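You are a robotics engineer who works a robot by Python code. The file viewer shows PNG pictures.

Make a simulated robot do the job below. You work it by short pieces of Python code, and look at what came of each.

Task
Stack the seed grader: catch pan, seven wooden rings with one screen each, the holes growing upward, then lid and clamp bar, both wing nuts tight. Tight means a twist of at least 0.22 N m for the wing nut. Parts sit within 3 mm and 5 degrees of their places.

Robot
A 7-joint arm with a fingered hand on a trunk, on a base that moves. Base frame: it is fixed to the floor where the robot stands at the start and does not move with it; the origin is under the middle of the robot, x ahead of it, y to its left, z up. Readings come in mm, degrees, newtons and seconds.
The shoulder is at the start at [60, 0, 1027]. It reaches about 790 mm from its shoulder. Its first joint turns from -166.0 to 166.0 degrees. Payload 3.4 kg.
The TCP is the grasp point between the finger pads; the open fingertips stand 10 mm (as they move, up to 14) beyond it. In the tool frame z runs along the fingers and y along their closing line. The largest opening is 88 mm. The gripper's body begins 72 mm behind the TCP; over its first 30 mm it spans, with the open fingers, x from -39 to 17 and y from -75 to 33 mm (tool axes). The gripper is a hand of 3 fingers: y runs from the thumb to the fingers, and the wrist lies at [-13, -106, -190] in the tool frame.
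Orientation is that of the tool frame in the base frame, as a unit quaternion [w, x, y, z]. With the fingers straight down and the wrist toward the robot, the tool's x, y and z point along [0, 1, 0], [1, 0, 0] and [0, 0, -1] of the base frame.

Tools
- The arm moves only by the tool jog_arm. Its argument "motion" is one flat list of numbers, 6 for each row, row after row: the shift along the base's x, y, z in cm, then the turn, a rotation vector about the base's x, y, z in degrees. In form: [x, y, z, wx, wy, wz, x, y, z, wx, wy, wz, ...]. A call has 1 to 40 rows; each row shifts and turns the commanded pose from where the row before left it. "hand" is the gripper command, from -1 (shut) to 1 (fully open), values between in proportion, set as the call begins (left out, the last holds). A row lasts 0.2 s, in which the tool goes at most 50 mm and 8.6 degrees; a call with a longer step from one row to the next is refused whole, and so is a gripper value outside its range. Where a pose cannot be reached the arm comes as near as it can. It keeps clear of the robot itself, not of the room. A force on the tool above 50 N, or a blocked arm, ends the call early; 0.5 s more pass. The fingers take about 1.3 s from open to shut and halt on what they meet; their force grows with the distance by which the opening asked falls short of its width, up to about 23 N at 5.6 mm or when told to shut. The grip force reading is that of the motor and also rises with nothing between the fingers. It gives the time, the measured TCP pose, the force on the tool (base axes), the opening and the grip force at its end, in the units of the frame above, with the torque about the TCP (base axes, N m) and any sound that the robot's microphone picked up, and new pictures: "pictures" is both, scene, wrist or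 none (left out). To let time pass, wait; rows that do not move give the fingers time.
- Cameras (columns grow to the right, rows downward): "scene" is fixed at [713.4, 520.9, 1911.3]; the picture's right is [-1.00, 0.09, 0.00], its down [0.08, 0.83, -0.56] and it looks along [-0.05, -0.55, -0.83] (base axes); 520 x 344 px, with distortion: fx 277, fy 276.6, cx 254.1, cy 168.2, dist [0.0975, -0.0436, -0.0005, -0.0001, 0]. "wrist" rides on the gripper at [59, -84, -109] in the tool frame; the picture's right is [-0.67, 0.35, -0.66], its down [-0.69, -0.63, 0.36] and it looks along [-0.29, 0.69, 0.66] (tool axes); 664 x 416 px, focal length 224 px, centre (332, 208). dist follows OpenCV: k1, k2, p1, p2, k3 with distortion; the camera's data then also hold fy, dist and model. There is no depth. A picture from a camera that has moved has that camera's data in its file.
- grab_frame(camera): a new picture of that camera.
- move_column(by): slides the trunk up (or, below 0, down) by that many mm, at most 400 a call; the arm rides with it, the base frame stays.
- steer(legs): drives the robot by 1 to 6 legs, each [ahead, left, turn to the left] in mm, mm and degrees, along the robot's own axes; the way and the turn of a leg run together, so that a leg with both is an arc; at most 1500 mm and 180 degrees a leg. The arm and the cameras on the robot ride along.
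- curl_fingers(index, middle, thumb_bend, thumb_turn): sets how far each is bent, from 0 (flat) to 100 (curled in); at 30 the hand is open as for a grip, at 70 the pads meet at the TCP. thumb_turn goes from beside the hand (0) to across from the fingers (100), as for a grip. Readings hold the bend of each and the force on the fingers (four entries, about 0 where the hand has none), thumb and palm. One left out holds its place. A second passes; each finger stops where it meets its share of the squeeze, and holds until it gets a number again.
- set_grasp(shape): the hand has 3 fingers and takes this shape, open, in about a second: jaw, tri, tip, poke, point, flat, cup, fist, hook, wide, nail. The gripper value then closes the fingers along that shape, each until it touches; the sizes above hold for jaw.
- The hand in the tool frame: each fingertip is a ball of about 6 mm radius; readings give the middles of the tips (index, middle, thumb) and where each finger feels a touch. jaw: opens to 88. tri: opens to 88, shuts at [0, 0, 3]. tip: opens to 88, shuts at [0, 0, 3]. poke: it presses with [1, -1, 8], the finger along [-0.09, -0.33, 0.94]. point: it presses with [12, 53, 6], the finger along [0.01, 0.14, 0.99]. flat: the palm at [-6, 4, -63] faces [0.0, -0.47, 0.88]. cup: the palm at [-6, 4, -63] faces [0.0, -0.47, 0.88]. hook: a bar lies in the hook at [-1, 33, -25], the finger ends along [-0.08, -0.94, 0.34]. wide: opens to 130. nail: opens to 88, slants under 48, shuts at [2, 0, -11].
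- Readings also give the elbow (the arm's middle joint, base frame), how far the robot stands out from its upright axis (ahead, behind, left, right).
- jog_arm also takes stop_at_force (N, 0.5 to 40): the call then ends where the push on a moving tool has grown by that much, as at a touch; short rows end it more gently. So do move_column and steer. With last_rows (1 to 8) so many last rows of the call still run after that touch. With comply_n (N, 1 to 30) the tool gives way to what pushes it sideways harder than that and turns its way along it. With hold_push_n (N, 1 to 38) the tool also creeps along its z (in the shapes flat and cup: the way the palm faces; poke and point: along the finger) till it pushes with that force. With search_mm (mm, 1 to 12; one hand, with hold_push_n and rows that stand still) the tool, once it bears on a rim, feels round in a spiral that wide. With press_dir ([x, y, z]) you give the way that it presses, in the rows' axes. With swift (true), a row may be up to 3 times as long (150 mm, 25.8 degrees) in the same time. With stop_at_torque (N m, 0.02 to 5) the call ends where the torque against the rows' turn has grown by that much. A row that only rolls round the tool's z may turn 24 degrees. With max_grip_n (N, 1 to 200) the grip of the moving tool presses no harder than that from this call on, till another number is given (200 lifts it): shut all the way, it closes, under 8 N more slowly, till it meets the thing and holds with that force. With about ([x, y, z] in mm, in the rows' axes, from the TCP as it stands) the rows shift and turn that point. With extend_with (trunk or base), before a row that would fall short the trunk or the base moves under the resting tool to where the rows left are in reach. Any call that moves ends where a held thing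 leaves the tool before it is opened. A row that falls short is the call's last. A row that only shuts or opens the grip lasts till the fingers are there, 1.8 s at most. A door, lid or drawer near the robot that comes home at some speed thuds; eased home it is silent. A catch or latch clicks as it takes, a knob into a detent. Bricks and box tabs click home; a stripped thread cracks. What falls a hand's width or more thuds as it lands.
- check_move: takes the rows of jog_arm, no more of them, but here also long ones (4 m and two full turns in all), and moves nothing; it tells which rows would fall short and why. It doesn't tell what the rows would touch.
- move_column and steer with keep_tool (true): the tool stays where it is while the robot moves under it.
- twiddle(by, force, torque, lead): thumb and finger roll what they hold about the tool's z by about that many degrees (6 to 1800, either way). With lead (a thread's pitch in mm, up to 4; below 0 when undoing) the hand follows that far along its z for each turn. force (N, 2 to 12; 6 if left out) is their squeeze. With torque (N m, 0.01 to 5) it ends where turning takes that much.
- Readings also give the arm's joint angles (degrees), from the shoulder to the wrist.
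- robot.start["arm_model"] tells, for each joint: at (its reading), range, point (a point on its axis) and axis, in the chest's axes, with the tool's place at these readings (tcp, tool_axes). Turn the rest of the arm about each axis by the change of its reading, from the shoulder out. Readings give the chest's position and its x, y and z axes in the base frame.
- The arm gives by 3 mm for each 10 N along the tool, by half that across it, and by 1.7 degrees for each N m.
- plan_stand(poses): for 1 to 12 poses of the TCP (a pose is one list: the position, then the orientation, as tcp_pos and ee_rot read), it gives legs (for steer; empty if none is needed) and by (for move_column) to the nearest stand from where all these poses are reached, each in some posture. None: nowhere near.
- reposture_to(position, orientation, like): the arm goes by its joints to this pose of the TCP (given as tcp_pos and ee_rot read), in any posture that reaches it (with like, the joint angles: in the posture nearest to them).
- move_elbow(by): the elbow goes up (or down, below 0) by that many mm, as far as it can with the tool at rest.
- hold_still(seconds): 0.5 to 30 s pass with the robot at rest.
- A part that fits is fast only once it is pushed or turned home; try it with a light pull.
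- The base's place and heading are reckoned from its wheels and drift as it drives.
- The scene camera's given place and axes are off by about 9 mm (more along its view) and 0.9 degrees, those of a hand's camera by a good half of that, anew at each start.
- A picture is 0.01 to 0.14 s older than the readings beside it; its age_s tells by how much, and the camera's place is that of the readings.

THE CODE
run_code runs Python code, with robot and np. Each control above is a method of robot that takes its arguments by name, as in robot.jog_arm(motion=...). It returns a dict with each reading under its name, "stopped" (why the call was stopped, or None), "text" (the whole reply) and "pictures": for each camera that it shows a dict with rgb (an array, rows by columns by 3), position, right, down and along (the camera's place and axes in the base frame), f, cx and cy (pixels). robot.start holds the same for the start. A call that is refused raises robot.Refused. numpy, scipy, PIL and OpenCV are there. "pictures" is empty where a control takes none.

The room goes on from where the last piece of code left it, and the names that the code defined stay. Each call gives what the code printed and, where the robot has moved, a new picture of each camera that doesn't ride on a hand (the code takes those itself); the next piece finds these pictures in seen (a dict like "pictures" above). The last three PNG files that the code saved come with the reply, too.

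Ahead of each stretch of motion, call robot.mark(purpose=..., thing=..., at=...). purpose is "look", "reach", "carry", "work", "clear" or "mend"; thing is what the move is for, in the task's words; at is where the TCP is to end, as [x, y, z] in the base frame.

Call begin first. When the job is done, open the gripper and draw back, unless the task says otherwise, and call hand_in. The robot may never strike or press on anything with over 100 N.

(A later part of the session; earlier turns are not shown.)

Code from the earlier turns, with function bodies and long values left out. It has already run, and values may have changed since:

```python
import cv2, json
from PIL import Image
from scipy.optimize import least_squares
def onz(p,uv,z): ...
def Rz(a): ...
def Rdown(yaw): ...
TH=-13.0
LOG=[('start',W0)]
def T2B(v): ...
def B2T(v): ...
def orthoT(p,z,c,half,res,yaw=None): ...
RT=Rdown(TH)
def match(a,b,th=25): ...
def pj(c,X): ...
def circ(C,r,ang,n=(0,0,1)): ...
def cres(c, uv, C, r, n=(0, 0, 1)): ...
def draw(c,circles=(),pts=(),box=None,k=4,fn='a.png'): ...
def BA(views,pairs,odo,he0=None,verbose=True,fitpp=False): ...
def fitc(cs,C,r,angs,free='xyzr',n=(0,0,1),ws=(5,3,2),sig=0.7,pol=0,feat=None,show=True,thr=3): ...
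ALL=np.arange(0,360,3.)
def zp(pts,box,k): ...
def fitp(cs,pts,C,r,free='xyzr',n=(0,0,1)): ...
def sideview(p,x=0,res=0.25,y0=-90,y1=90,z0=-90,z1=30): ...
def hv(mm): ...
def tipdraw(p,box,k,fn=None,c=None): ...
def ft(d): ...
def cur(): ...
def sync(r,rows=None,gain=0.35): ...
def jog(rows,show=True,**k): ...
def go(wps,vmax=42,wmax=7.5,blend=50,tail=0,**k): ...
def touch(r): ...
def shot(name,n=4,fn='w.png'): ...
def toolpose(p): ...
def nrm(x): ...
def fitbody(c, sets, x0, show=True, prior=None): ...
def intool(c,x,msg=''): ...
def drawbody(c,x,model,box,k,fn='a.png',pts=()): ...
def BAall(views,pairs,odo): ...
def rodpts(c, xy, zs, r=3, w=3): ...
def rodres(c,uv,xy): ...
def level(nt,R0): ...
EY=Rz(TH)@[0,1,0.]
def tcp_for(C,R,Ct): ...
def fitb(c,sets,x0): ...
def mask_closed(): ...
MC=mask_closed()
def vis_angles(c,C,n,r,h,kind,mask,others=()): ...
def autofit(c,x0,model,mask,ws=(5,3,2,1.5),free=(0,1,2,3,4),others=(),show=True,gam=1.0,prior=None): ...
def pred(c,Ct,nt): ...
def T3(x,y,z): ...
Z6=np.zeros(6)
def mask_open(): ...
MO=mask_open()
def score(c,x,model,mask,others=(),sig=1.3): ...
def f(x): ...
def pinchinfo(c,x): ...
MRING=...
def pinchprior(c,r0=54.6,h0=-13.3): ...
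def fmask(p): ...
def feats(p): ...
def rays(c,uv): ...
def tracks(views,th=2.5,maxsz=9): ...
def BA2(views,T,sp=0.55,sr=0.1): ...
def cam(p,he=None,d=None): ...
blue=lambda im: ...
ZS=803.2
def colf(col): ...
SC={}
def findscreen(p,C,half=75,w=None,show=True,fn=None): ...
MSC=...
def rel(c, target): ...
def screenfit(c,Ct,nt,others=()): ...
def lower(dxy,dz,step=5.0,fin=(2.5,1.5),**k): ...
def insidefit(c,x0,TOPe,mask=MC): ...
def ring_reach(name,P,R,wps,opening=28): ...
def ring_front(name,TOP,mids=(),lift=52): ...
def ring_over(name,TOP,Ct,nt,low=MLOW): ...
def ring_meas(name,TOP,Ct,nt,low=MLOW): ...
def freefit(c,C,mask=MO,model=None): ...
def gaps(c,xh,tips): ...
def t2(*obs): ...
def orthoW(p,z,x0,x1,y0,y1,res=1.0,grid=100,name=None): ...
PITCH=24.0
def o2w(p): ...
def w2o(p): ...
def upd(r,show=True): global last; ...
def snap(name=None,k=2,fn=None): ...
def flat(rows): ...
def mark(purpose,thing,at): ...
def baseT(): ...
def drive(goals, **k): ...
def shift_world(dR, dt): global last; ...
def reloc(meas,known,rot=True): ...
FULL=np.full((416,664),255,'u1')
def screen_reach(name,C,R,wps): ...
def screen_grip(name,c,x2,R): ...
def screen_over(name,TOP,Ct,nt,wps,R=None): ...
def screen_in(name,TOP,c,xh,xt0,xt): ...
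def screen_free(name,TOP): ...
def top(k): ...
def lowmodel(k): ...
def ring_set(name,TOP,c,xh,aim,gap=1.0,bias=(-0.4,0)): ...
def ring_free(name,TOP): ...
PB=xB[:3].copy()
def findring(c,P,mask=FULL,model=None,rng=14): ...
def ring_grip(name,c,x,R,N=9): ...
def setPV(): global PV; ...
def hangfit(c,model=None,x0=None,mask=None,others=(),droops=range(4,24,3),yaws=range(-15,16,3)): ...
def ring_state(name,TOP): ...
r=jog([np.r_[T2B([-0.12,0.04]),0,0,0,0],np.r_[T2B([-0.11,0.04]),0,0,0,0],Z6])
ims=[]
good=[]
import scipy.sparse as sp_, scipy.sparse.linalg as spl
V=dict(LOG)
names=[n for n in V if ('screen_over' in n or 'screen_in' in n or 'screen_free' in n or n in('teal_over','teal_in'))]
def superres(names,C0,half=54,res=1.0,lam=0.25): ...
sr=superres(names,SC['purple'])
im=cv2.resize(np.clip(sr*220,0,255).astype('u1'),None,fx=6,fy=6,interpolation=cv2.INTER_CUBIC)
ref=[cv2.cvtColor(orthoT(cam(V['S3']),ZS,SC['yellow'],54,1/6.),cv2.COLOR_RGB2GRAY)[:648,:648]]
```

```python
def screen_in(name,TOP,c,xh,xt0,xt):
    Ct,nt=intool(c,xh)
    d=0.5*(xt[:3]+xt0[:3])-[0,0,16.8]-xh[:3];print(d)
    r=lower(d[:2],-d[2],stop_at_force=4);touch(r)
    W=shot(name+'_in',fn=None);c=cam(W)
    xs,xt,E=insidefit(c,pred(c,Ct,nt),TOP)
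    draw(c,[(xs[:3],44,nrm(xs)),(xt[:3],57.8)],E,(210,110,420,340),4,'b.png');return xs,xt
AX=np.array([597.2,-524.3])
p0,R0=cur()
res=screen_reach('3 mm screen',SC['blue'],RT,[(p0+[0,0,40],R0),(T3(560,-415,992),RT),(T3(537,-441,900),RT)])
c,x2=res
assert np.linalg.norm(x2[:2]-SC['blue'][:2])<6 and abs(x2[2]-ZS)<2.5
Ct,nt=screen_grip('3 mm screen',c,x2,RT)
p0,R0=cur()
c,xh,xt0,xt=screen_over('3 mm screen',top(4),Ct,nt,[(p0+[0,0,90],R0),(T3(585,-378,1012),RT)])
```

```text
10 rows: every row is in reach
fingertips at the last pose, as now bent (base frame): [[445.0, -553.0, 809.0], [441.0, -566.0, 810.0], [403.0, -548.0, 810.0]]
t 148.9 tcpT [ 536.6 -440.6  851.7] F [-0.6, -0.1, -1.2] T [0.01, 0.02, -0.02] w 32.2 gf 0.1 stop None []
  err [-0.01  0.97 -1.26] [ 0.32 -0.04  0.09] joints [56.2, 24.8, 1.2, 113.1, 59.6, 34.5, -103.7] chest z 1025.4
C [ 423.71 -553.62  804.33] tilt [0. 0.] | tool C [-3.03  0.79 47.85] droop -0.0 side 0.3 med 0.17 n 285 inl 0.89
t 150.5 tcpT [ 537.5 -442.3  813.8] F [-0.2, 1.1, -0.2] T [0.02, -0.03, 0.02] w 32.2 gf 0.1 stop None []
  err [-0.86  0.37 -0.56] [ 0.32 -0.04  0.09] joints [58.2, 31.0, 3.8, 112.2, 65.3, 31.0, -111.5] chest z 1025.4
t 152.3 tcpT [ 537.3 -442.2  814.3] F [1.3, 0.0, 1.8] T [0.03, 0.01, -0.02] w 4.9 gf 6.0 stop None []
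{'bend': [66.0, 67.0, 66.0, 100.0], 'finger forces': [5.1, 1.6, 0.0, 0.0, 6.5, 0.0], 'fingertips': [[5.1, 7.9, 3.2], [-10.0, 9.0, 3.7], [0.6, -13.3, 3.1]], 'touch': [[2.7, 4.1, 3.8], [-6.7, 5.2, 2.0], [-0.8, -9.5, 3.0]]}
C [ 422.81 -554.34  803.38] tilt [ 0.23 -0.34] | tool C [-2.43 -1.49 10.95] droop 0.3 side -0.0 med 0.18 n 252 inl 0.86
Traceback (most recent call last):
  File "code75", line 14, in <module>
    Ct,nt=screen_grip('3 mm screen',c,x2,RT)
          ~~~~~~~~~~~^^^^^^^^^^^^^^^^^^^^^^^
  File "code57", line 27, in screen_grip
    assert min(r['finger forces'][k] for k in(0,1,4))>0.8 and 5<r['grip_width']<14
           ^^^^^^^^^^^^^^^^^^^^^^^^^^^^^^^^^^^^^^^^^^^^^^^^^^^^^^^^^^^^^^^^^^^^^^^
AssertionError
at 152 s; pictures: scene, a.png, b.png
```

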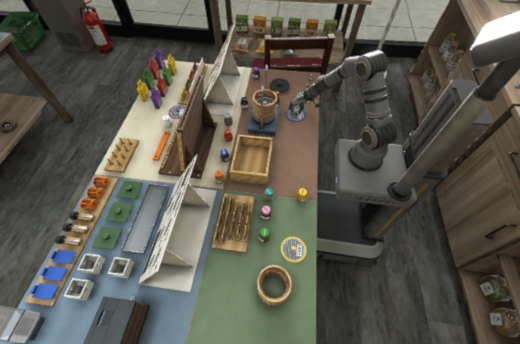

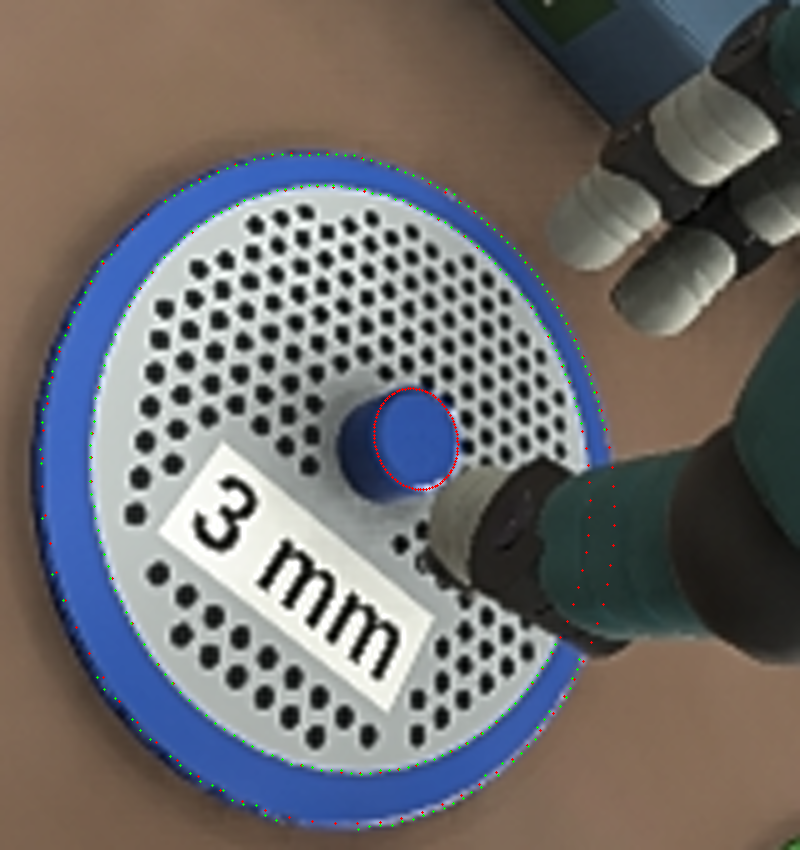

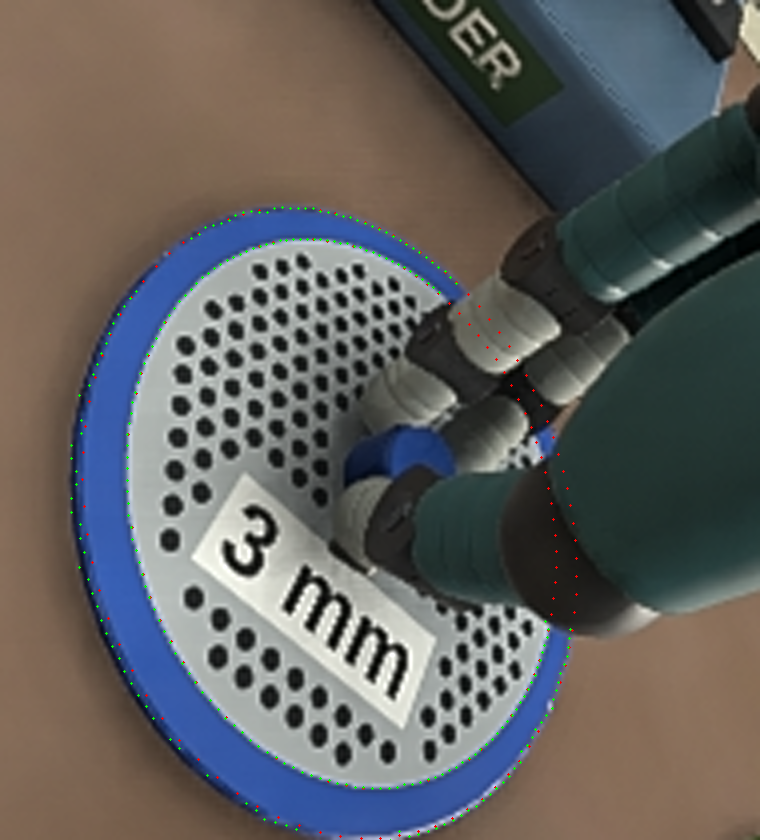

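```python
def screen_grip(name,c,x2,R):
    gS=rel(c,x2[:3]+R@[1.5,0.8,0]+[0,0,9.3])
    go([(gS,R)],vmax=16)
    r=jog([Z6,Z6],hand=-1,max_grip_n=8);touch(r)
    W=shot(name+'_grip',fn=None);c=cam(W)
    xg,E=autofit(c,np.r_[x2[:3],0,0],MSC,MC,ws=(4,3,2,1.5))
    drawbody(c,xg,[m[:2] for m in MSC[:2]],(230,130,420,340),4,'c.png',E)
    Ct,nt=intool(c,xg)
    assert min(r['finger forces'][k] for k in(0,1,4))>0.8 and Ct[2]<11.6 and np.hypot(Ct[0]+2,Ct[1]+1)<3.5
    return Ct,nt
Ct,nt=np.array([-2.43,-1.49,10.95]),np.array([0,0,-1.])
p0,R0=cur()
c,xh,xt0,xt=screen_over('3 mm screen',top(4),Ct,nt,[(p0+[0,0,90],R0),(T3(585,-378,1012),RT)])
```

```text
11 rows: every row is in reach
fingertips at the last pose, as now bent (base frame): [[608.0, -521.0, 956.0], [606.0, -537.0, 957.0], [587.0, -522.0, 957.0]]
t 155.0 tcpT [ 703.2 -372.6  990.8] F [-0.3, -0.3, -0.3] T [0.0, 0.0, -0.05] w 6.4 gf 7.8 stop None []
  err [2.18 1.06 0.85] [ 0.02  0.16 -0.07] joints [32.5, 25.5, 1.0, 83.2, 27.5, 42.2, -47.6] chest z 1025.4
{'bend': [67.0, 68.0, 64.0, 100.0], 'finger forces': [7.1, 3.1, 0.0, 0.1, 8.3, 0.1], 'fingertips': [[5.1, 7.9, 3.2], [-9.7, 9.1, 2.4], [0.6, -13.3, 3.1]], 'touch': [[2.7, 3.7, 3.6], [-7.1, 5.4, 2.9], [-1.0, -9.4, 3.0]]}
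C [ 597.73 -523.96  979.6 ] tilt [2.46 3.06] | tool C [-3.4  -1.91 10.57] droop 1.7 side 3.6 med 0.22 n 242 inl 0.91
C [ 595.57 -524.38  966.  ] tilt [0. 0.] | tool C [-4.3  -3.91 24.17] droop -0.0 side 0.0 med 0.19 n 141 inl 0.86
C [ 595.54 -524.24  966.41] tilt [0. 0.] | tool C [-4.18 -3.98 23.76] droop -0.0 side 0.0 med 0.16 n 138 inl 0.86
ring - screen [ -2.16  -0.42 -13.6 ] [ -2.19  -0.28 -13.19]
at 155 s; pictures: scene, a.png
```

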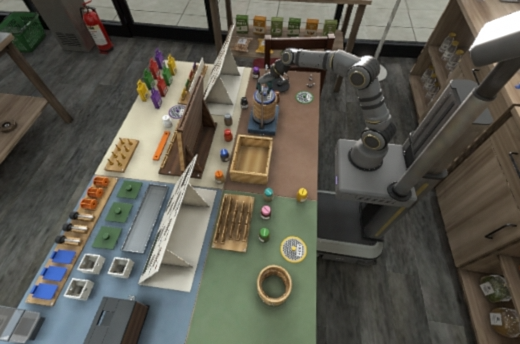

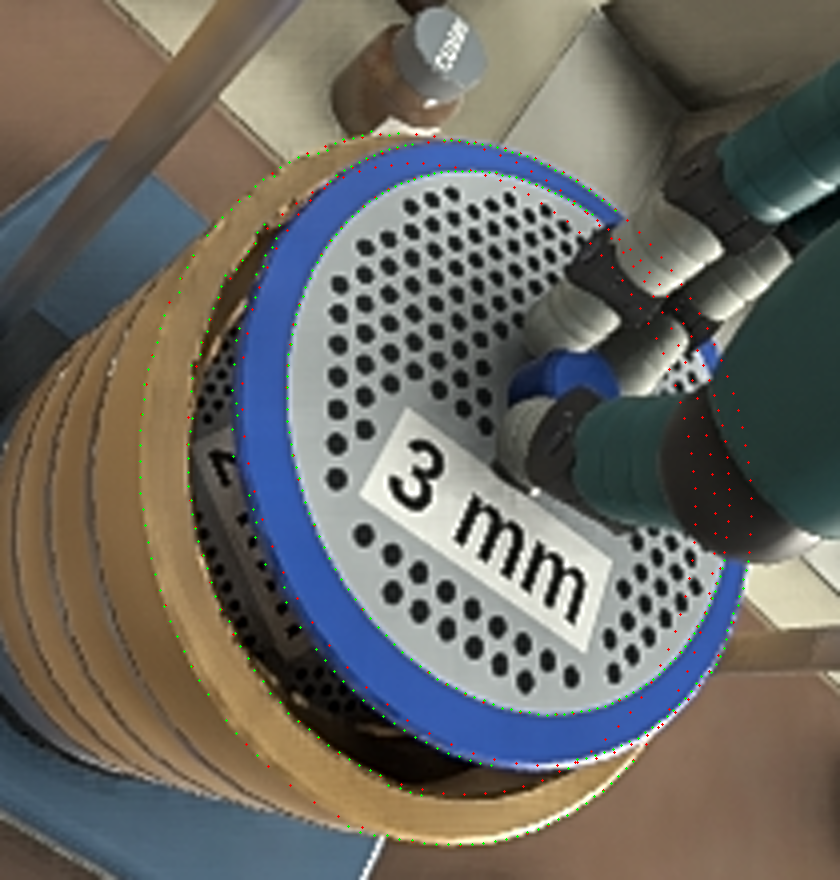

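```python
xs,xt=screen_in('3 mm screen',top(4),c,xh,xt0,xt)
assert np.degrees(np.linalg.norm(xs[3:]))<4 and xs[2]-xt[2]<-14.5
xs,xt=screen_free('3 mm screen',top(4))
V=dict(LOG)
def lean(nm,k,mask=MC,fn=None):
    c=cam(V[nm]);x0=np.r_[top(k),0,0]
    xt,E=autofit(c,x0,[(57.8,0,'all'),(51.8,0,'near')],mask,ws=(5,3,2,1.5),free=(0,1,2),show=False)
    zb=xt[2]-PITCH*k;out={}
    for key,mdl in {'seat':[(59.5,-34.2,'out')],'pan':[(58,-23,'out')]}.items():
        x,E2=autofit(c,np.r_[xt[:2],zb,0,0],mdl,mask,ws=(3,2,1.5),free=(0,1),show=False,gam=.6);out[key]=B2T((xt[:2]-x[:2])).round(1);E=E+E2
    obs=[]
    for j,sg in enumerate((1,-1)):
        xy=xt[:2]+sg*74*EY[:2]
        U=rodpts(c,xy,np.arange(xt[2]-30,xt[2]+50,2.),4,7);m=np.array([mask[int(u[1]),int(u[0])]>0 for u in U]);U=U[m]
        rr_=np.linalg.norm((onz(c,U,xt[2])-xt[:3])[:,:2],axis=1);U=U[rr_>62];obs.append(U)
    def f(m): return np.concatenate([rodres(c,U,m+sg*74*EY[:2]) for U,sg in zip(obs,(1,-1))])
    rr=least_squares(f,xt[:2],loss='cauchy',f_scale=0.4)
    print('%-22s'%nm,'ring',B2T(xt[:3]).round(1),'minus',out,'rods',B2T(xt[:2]-rr.x).round(1),[len(U) for U in obs],np.median(abs(rr.fun)).round(2))
    if fn: draw(c,[(xt[:3],57.8)],E+obs,(120,20,520,380),3,fn)
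for nm,k,m in [('teal_in',1,MC),('1.5 mm screen_in',2,MC),('1.5 mm screen_free',2,MO),('2 mm screen_in',3,MC),('2 mm screen_free',3,MO),('3 mm screen_in',4,MC),('3 mm screen_free',4,MO)]: lean(nm,k,m,'a.png')
```

```text
C [ 597.73 -523.96  979.6 ] tilt [2.46 3.06] | tool C [-3.4  -1.91 10.57] droop 1.7 side 3.6 
[ -2.17  -0.35 -30.19]
t 157.0 tcpT [ 698.6 -373.5  960.7] F [0.2, -0.1, -0.2] T [0.03, 0.02, -0.01] w 4.8 gf 8.2 stop None []
{'bend': [67.0, 68.0, 67.0, 100.0], 'finger forces': [7.5, 2.9, 0.0, 0.0, 8.3, 0.1], 'fingertips': [[5.1, 7.9, 3.2], [-9.7, 9.1, 2.4], [0.6, -13.3, 3.1]], 'touch': [[3.6, 3.8, 3.6], [-6.9, 5.9, 3.3], [-0.9, -9.3, 2.7]]}
C [ 595.43 -524.41  965.62] tilt [0. 0.] | tool C [-2.82 -1.46 -5.18] droop 0.1 side -0.0 med 0.39 n 290 inl 0.79
C [ 595.83 -526.05  944.87] tilt [2.71 3.93] | tool C [-4.34 -0.73 15.58] droop 1.8 side 4.4 med 0.29 n 134 inl 0.85
screen - ring [  0.4   -1.65 -20.76] tilt [2.71 3.94]
Traceback (most recent call last):
  File "code77", line 3, in <module>
    assert np.degrees(np.linalg.norm(xs[3:]))<4 and xs[2]-xt[2]<-14.5
           ^^^^^^^^^^^^^^^^^^^^^^^^^^^^^^^^^^^^^^^^^^^^^^^^^^^^^^^^^^
AssertionError
at 157 s; pictures: scene, b.png
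```

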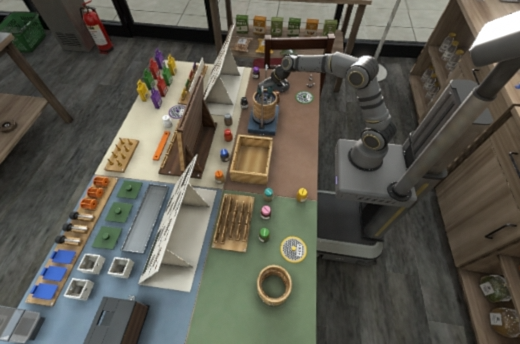

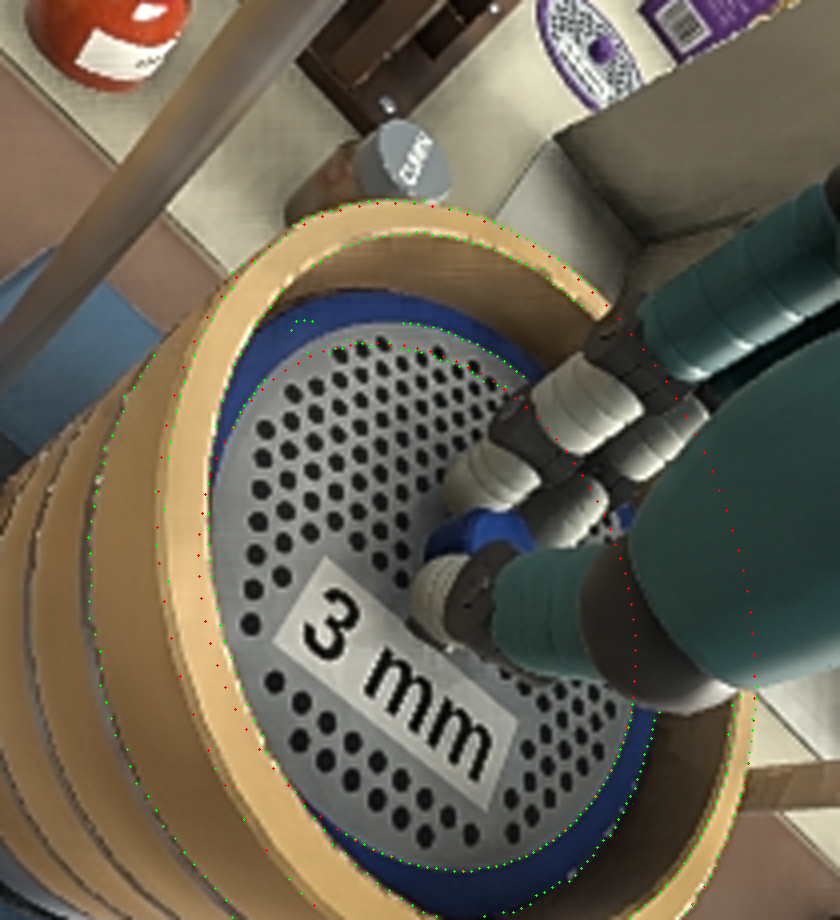

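```python
c=cam(LOG[-1][1])
xs,xt,E=insidefit(c,np.r_[595.5,-524.4,949,0,0],top(4))
assert np.degrees(np.linalg.norm(xs[3:]))<2 and xs[2]-xt[2]<-15
xs,xt=screen_free('3 mm screen',top(4))
V=dict(LOG)
def lean(nm,k,mask=MC,fn=None):
    c=cam(V[nm]);x0=np.r_[top(k),0,0]
    xt,E=autofit(c,x0,[(57.8,0,'all'),(51.8,0,'near')],mask,ws=(5,3,2,1.5),free=(0,1,2),show=False)
    zb=xt[2]-PITCH*k;out={}
    for key,mdl in {'seat':[(59.5,-34.2,'out')],'pan':[(58,-23,'out')]}.items():
        x,E2=autofit(c,np.r_[xt[:2],zb,0,0],mdl,mask,ws=(3,2,1.5),free=(0,1),show=False,gam=.6);out[key]=B2T((xt[:2]-x[:2])).round(1);E=E+E2
    obs=[]
    for j,sg in enumerate((1,-1)):
        xy=xt[:2]+sg*74*EY[:2]
        U=rodpts(c,xy,np.arange(xt[2]-30,xt[2]+50,2.),4,7);m=np.array([mask[int(u[1]),int(u[0])]>0 for u in U]);U=U[m]
        rr_=np.linalg.norm((onz(c,U,xt[2])-xt[:3])[:,:2],axis=1);U=U[rr_>62];obs.append(U)
    def f(m): return np.concatenate([rodres(c,U,m+sg*74*EY[:2]) for U,sg in zip(obs,(1,-1))])
    rr=least_squares(f,xt[:2],loss='cauchy',f_scale=0.4)
    print('%-22s'%nm,'ring',B2T(xt[:3]).round(1),'minus',out,'rods',B2T(xt[:2]-rr.x).round(1),[len(U) for U in obs],np.median(abs(rr.fun)).round(2))
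    if fn: draw(c,[(xt[:3],57.8)],E+obs,(120,20,520,380),3,fn)
for nm,k,m in [('teal_in',1,MC),('1.5 mm screen_in',2,MC),('1.5 mm screen_free',2,MO),('2 mm screen_in',3,MC),('2 mm screen_free',3,MO),('3 mm screen_in',4,MC),('3 mm screen_free',4,MO)]: lean(nm,k,m,'a.png')
```

```text
C [ 595.43 -524.41  965.62] tilt [0. 0.] | tool C [-2.82 -1.46 -5.18] droop 0.1 side -0.0 med 0.39 n 290 inl 0.79
C [ 595.37 -524.42  949.39] tilt [0.16 0.68] | tool C [-2.85 -1.53 11.05] droop 0.1 side 0.7 med 0.14 n 164 inl 0.95
screen - ring [ -0.05  -0.02 -16.23] tilt [0.16 0.68]
t 158.4 tcpT [ 698.6 -373.5  960.9] F [-0.6, 0.2, -0.4] T [0.0, -0.01, -0.02] w 27.6 gf 0.0 stop None []
C [ 595.29 -524.13  965.85] tilt [0. 0.] | tool C [-2.75 -1.45 -5.21] droop 0.1 side -0.0 med 0.42 n 274 inl 0.78
C [ 595.05 -524.5   948.86] tilt [-0.07 -0.01] | tool C [-3.15 -1.62 11.78] droop 0.0 side -0.1 med 0.14 n 138 inl 0.99
screen - ring [ -0.24  -0.37 -16.99] tilt [-0.07 -0.01]
teal_in                ring [ 700.4 -374.3  893.4] minus {'seat': array([-1.5, -0.4]), 'pan': array([-1. ,  0.1])} rods [-2.1 -0.1] [40, 29] 0.15
1.5 mm screen_in       ring [ 699.5 -374.7  917.5] minus {'seat': array([-1.6, -1.3]), 'pan': array([-1. , -0.8])} rods [-2.3 -1. ] [40, 29] 0.12
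1.5 mm screen_free     ring [ 699.6 -375.1  917.8] minus {'seat': array([-1.7, -1.4]), 'pan': array([-1.1, -0.8])} rods [-2.4 -1. ] [40, 29] 0.07
2 mm screen_in         ring [ 700.  -376.2  942. ] minus {'seat': array([-2.2, -0.7]), 'pan': array([-1.6, -0.2])} rods [-2.4 -0.2] [40, 29] 0.07
2 mm screen_free       ring [ 699.7 -376.2  942.2] minus {'seat': array([-2.4, -0.8]), 'pan': array([-1.7, -0.2])} rods [-2.6 -0.2] [40, 29] 0.06
3 mm screen_in         ring [ 698.  -376.6  966. ] minus {'seat': array([-0.8,  0.8]), 'pan': array([-1.3, -3. ])} rods [-4.1 -0.3] [40, 29] 0.12
3 mm screen_free       ring [ 697.8 -376.4  966.2] minus {'seat': array([-0.9,  0.9]), 'pan': array([-1.1, -2.9])} rods [-4.1 -0.3] [40, 29] 0.09
at 158 s; pictures: scene, b.png, a.png
```

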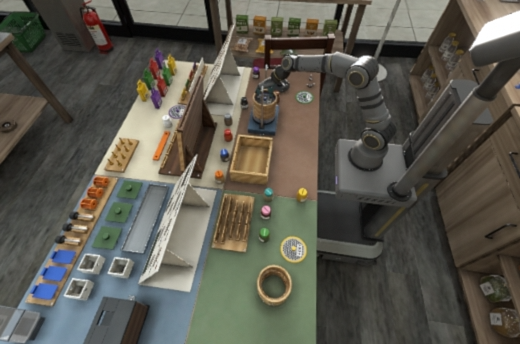

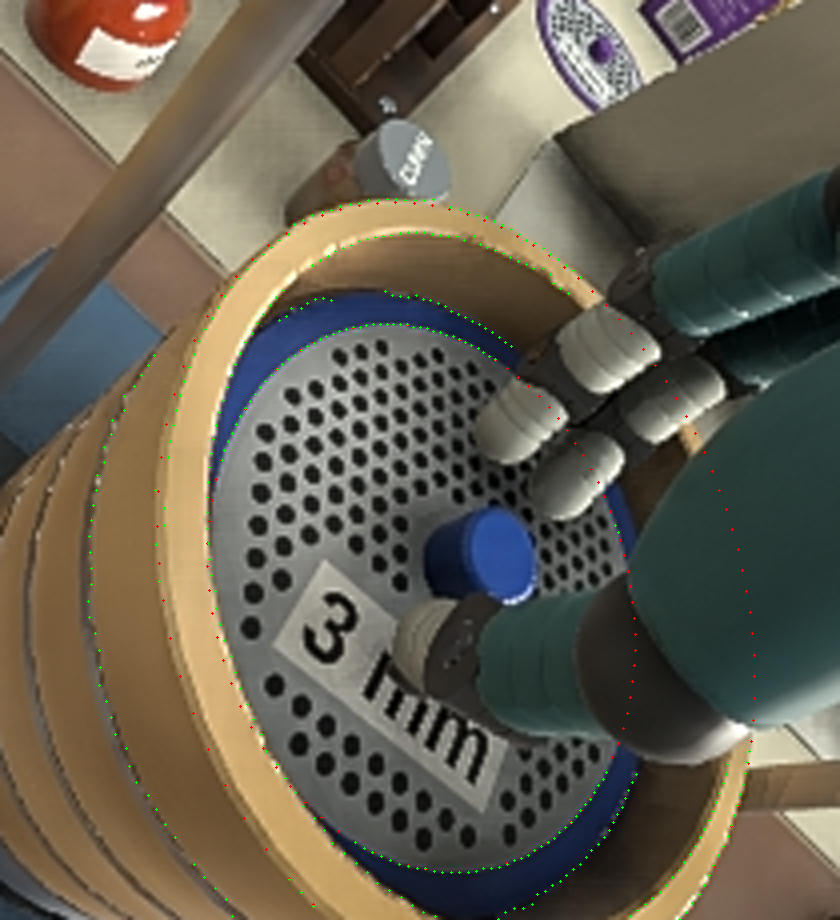

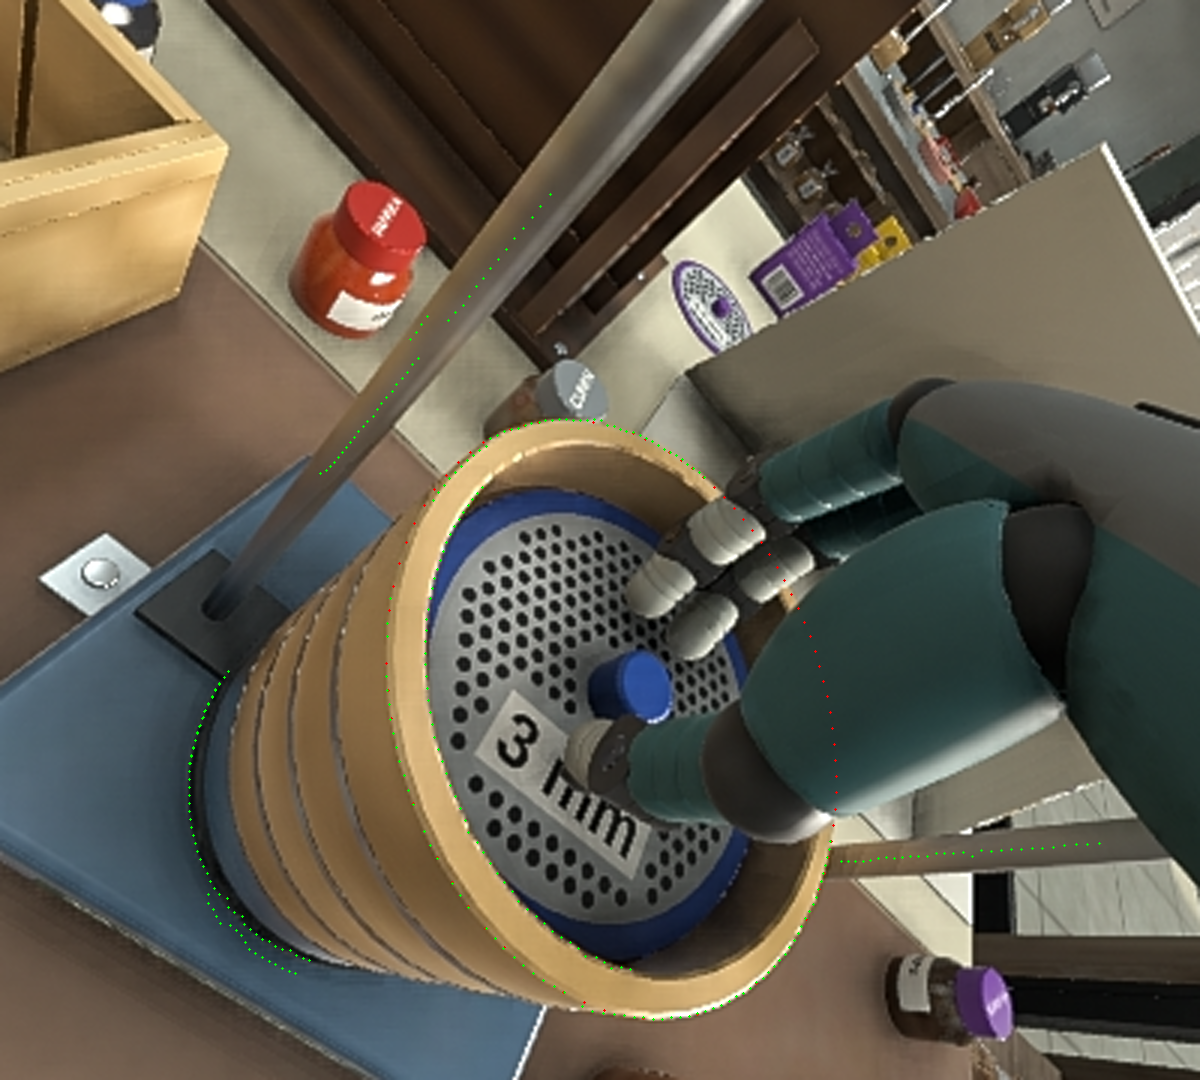

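```python
def unwrap(c,axis,z0,z1,half=90,res=0.25):
    # a vertical plane through the axis, square to the view
    d=np.r_[np.array(axis)[:2]-c['position'][:2],0];D=np.linalg.norm(d);d/=D;l=np.array([-d[1],d[0],0])
    az=np.arange(half,-half,-res)/D
    return d,l,D
def azimg(c,axis,z0,z1,amax=50,step=0.1,Dz=None):
    d=np.array(axis)[:2]-c['position'][:2];D=np.linalg.norm(d);a0=np.arctan2(d[1],d[0]);Dz=Dz or np.sqrt(D*D-58*58)
    az=a0+np.radians(np.arange(amax,-amax,-step));zs=np.arange(z1,z0,-0.25)
    A,Z=np.meshgrid(az,zs);X=np.stack([c['position'][0]+Dz*np.cos(A),c['position'][1]+Dz*np.sin(A),Z],-1);uv=pj(c,X)
    return cv2.remap(c['rgb'],uv[...,0].astype('f4'),uv[...,1].astype('f4'),cv2.INTER_CUBIC),az,zs,D
c=cam(V['3 mm screen_free'])
im,az,zs,D=azimg(c,top(4),820,990,amax=50,step=0.075)
im=((im/255.)**.7*255).astype('u1');Image.fromarray(im).save('a.png');print(D,B2T(c['position']))
c2=cam(V['wooden ring 4_free'])
im,az,zs,D=azimg(c2,top(4),820,990,amax=36,step=0.055)
im=((im/255.)**.7*255).astype('u1');Image.fromarray(im).save('b.png');print(D,B2T(c2['position']))
c2=cam(V['3 mm screen_hover'])
Image.fromarray(c2['rgb']).resize((1328,832),Image.BICUBIC).save('c.png')
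```

```text
103.10850863383524 [ 615.57 -317.11 1059.38]
163.4278600841022 [ 545.31 -323.32 1040.88]
at 158 s; pictures: a.png, b.png, c.png
```

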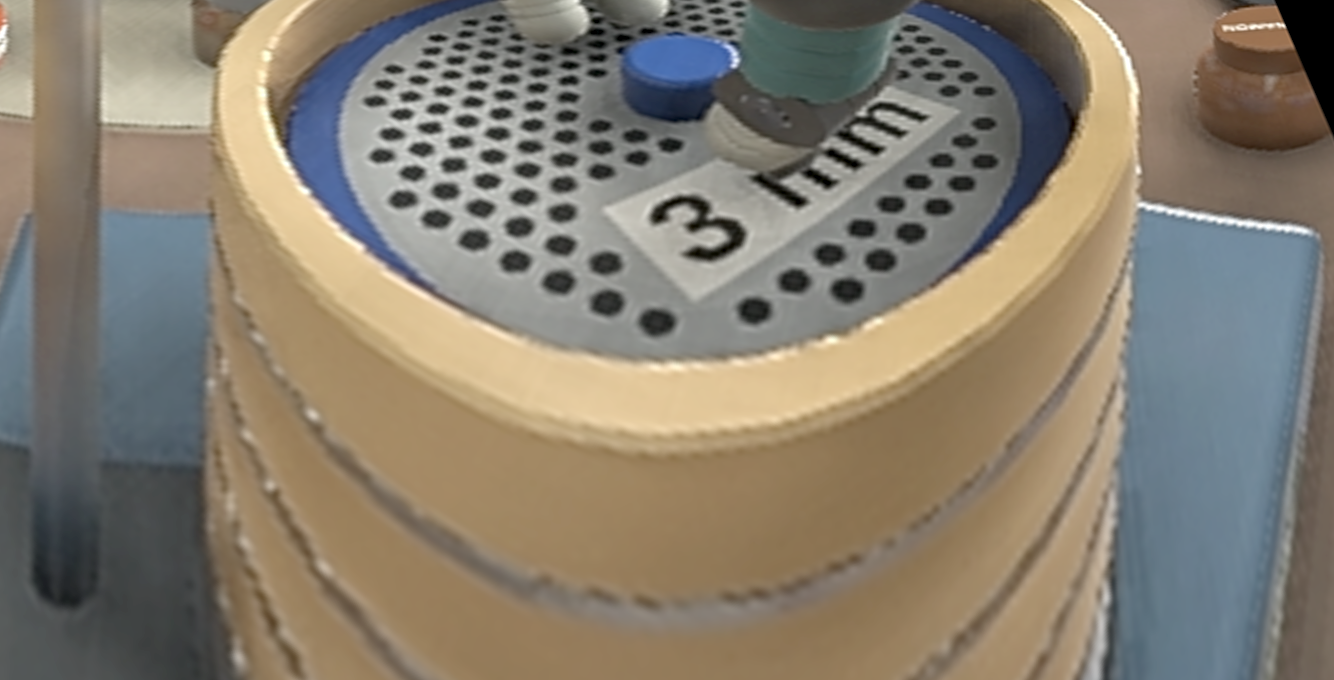

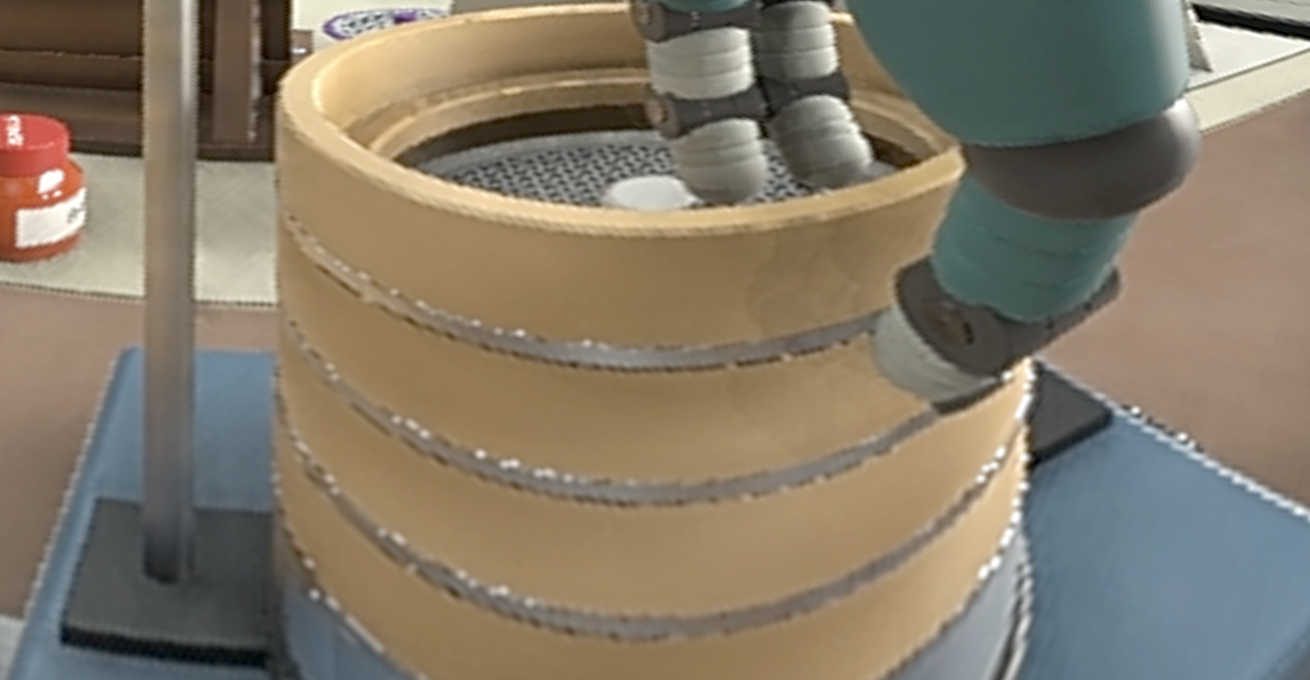

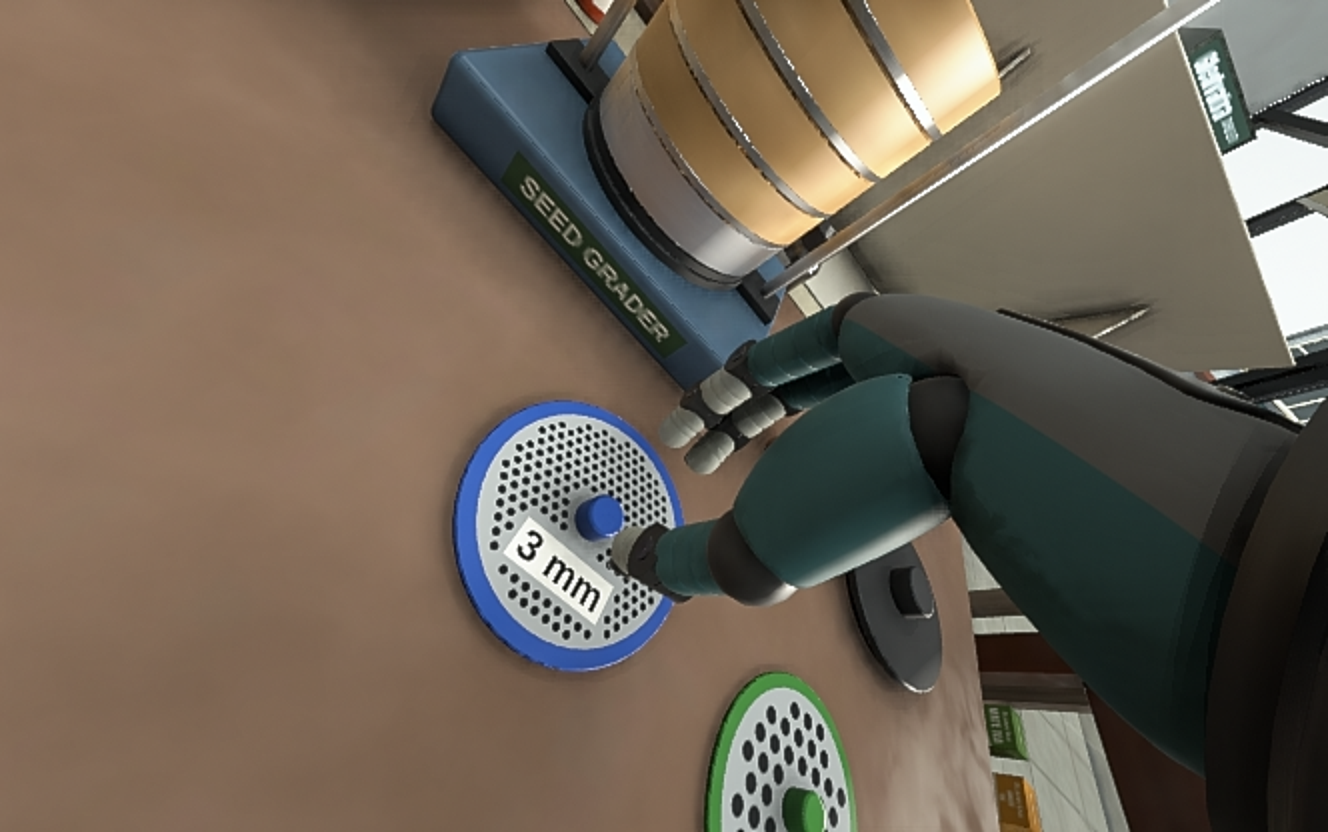

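```python
AX=np.array([595.5,-524.3])
p0,R0=cur();RB=Rdown(TH+58)
res=ring_reach('wooden ring 5',PB,RB,[(p0+[0,0,48],R0),(T3(600,-350,1012),Rdown(TH+5)),(T3(545,120,965),Rdown(TH+42))])
```

```text
25 rows: every row is in reach
fingertips at the last pose, as now bent (base frame): [[615.0, 281.0, 866.0], [625.0, 271.0, 866.0], [590.0, 249.0, 866.0]]
t 164.5 tcpT [528.3 392.9 914. ] F [-0.3, 0.3, -0.5] T [0.03, -0.01, 0.0] w 27.6 gf 0.0 stop None []
  err [-0.84 -3.19  0.  ] [-0.06  0.15 -0.18] joints [-39.2, 52.3, 36.8, 62.7, -43.9, 38.5, 23.2] chest z 1026.3
C [649.49 304.51 878.  ] tilt [0. 0.] | tool C [-5.03 59.87 36.26] droop -0.1 side -0.0 med 0.44 n 297 inl 0.81
C [648.3  303.56 879.18] tilt [0. 0.] | tool C [-4.87 58.36 35.09] droop -0.1 side -0.0 med 0.38 n 293 inl 0.81
at 164 s; pictures: scene, a.png
```

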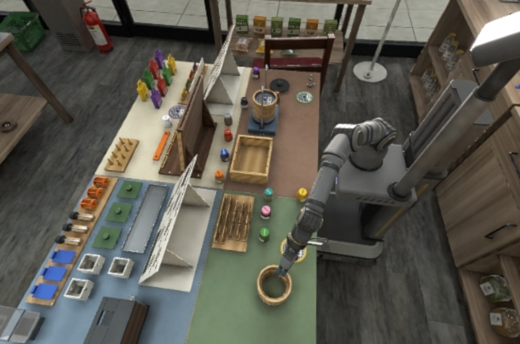

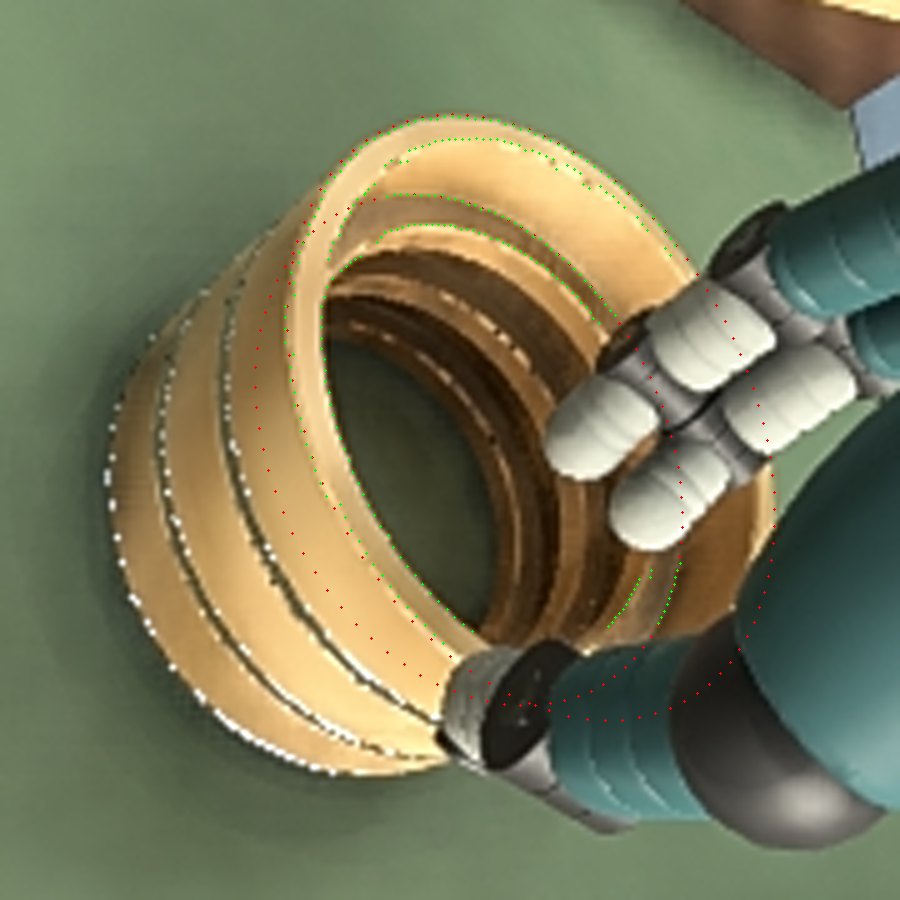

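```python
c,x=res;PB=np.r_[x[:2],878.3]
r=ring_grip('wooden ring 5',c,x,RB)
assert r['finger forces'][4]>3
Ct,nt=ring_front('wooden ring 5',top(4),mids=[(T3(530,100,985),Rdown(TH+40))],lift=62)
assert abs(Ct[0])<18 and abs(np.degrees(np.arctan2(nt[1],-nt[2]))-13)<12
c,xh,xt0,xt=ring_over('wooden ring 5',top(4),Ct,nt,lowmodel(4)[:3])
```

```text
t 165.7 tcpT [533.6 396.8 870.6] F [-0.5, -0.8, 0.1] T [0.02, -0.02, 0.0] w 27.6 gf 0.0 stop None []
  err [1.08 0.25 0.8 ] [-0.06  0.15 -0.18] joints [-40.5, 56.5, 33.7, 62.9, -45.6, 33.5, 24.9] chest z 1026.3
t 167.4 tcpT [533.6 396.7 870.5] F [0.3, -1.0, 0.3] T [0.03, 0.01, -0.01] w 1.0 gf 8.9 stop None []
{'bend': [68.0, 69.0, 70.0, 100.0], 'finger forces': [6.8, 2.5, 0.0, 0.0, 9.1, 0.0], 'fingertips': [[4.6, 7.3, 3.2], [-9.8, 8.3, 2.7], [0.2, -6.6, 2.9]], 'touch': [[6.4, 4.1, 4.5], [-9.6, 3.4, 2.9], [0.2, -1.8, 4.0]]}
t 174.2 tcpT [ 562.7 -376.5 1028.4] F [-0.1, -0.6, -0.1] T [-0.01, 0.05, 0.03] w 1.2 gf 9.1 stop None []
  err [-0.38  0.52 -0.6 ] [-0.21  0.27  0.02] joints [30.6, 0.5, -14.4, 108.7, 34.6, 48.4, -63.4] chest z 1026.9
{'bend': [69.0, 69.0, 70.0, 100.0], 'finger forces': [5.5, 3.6, 0.0, 0.0, 9.2, 0.1], 'fingertips': [[4.2, 7.0, 4.3], [-9.8, 8.4, 3.4], [-0.7, -6.7, 3.1]], 'touch': [[4.6, 2.9, 2.5], [-11.1, 3.8, 2.6], [-0.8, -3.4, 3.1]]}
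scores [50.7, 50.5, 50.5, 42.4, 41.9] pinch [ 54.78 -12.57]
C [ 518.48 -507.25 1027.66] tilt [10.23 -0.57] | tool C [-1.03 56.09  0.48] droop 10.0 side 1.6 
t 176.0 tcpT [ 642.4 -375.1  989.7] F [0.0, -0.2, -0.4] T [0.02, -0.02, 0.04] w 1.2 gf 9.0 stop None []
  err [-0.27  0.72 -3.06] [-0.36  0.18  0.09] joints [29.8, 12.5, -11.5, 105.6, 57.7, 38.4, -79.7] chest z 1026.9
{'bend': [69.0, 69.0, 70.0, 100.0], 'finger forces': [5.6, 3.6, 0.0, 0.0, 9.1, 0.1], 'fingertips': [[4.2, 7.0, 4.3], [-10.1, 7.4, 2.8], [-0.7, -6.7, 3.1]], 'touch': [[4.8, 3.4, 3.2], [-11.0, 4.1, 2.1], [-0.3, -3.1, 2.7]]}
scores [59.4] pinch [ 55.02 -12.09]
scores [59.5, 59.5, 59.4, 59.4, 48.5] pinch [ 55.03 -11.97]
C [ 595.06 -524.24  999.92] tilt [0.24 0.55] | tool C [-1.14 56.13  1.  ] droop 10.1 side 2.0 
C [ 596.92 -524.35  966.  ] tilt [0. 0.] | tool C [-1.66 52.05 34.72] droop 10.0 side 1.4 med 0.20 n 109 inl 0.85
C [ 595.17 -523.1   968.39] tilt [0. 0.] | tool C [-0.77 50.51 32.04] droop 10.0 side 1.4 med 0.30 n 108 inl 0.86
spigot [ 594.95 -524.49  973.92] target [ 596.92 -524.35  966.  ] [ 595.17 -523.1   968.39]
at 176 s; pictures: scene, b.png, a.png
```

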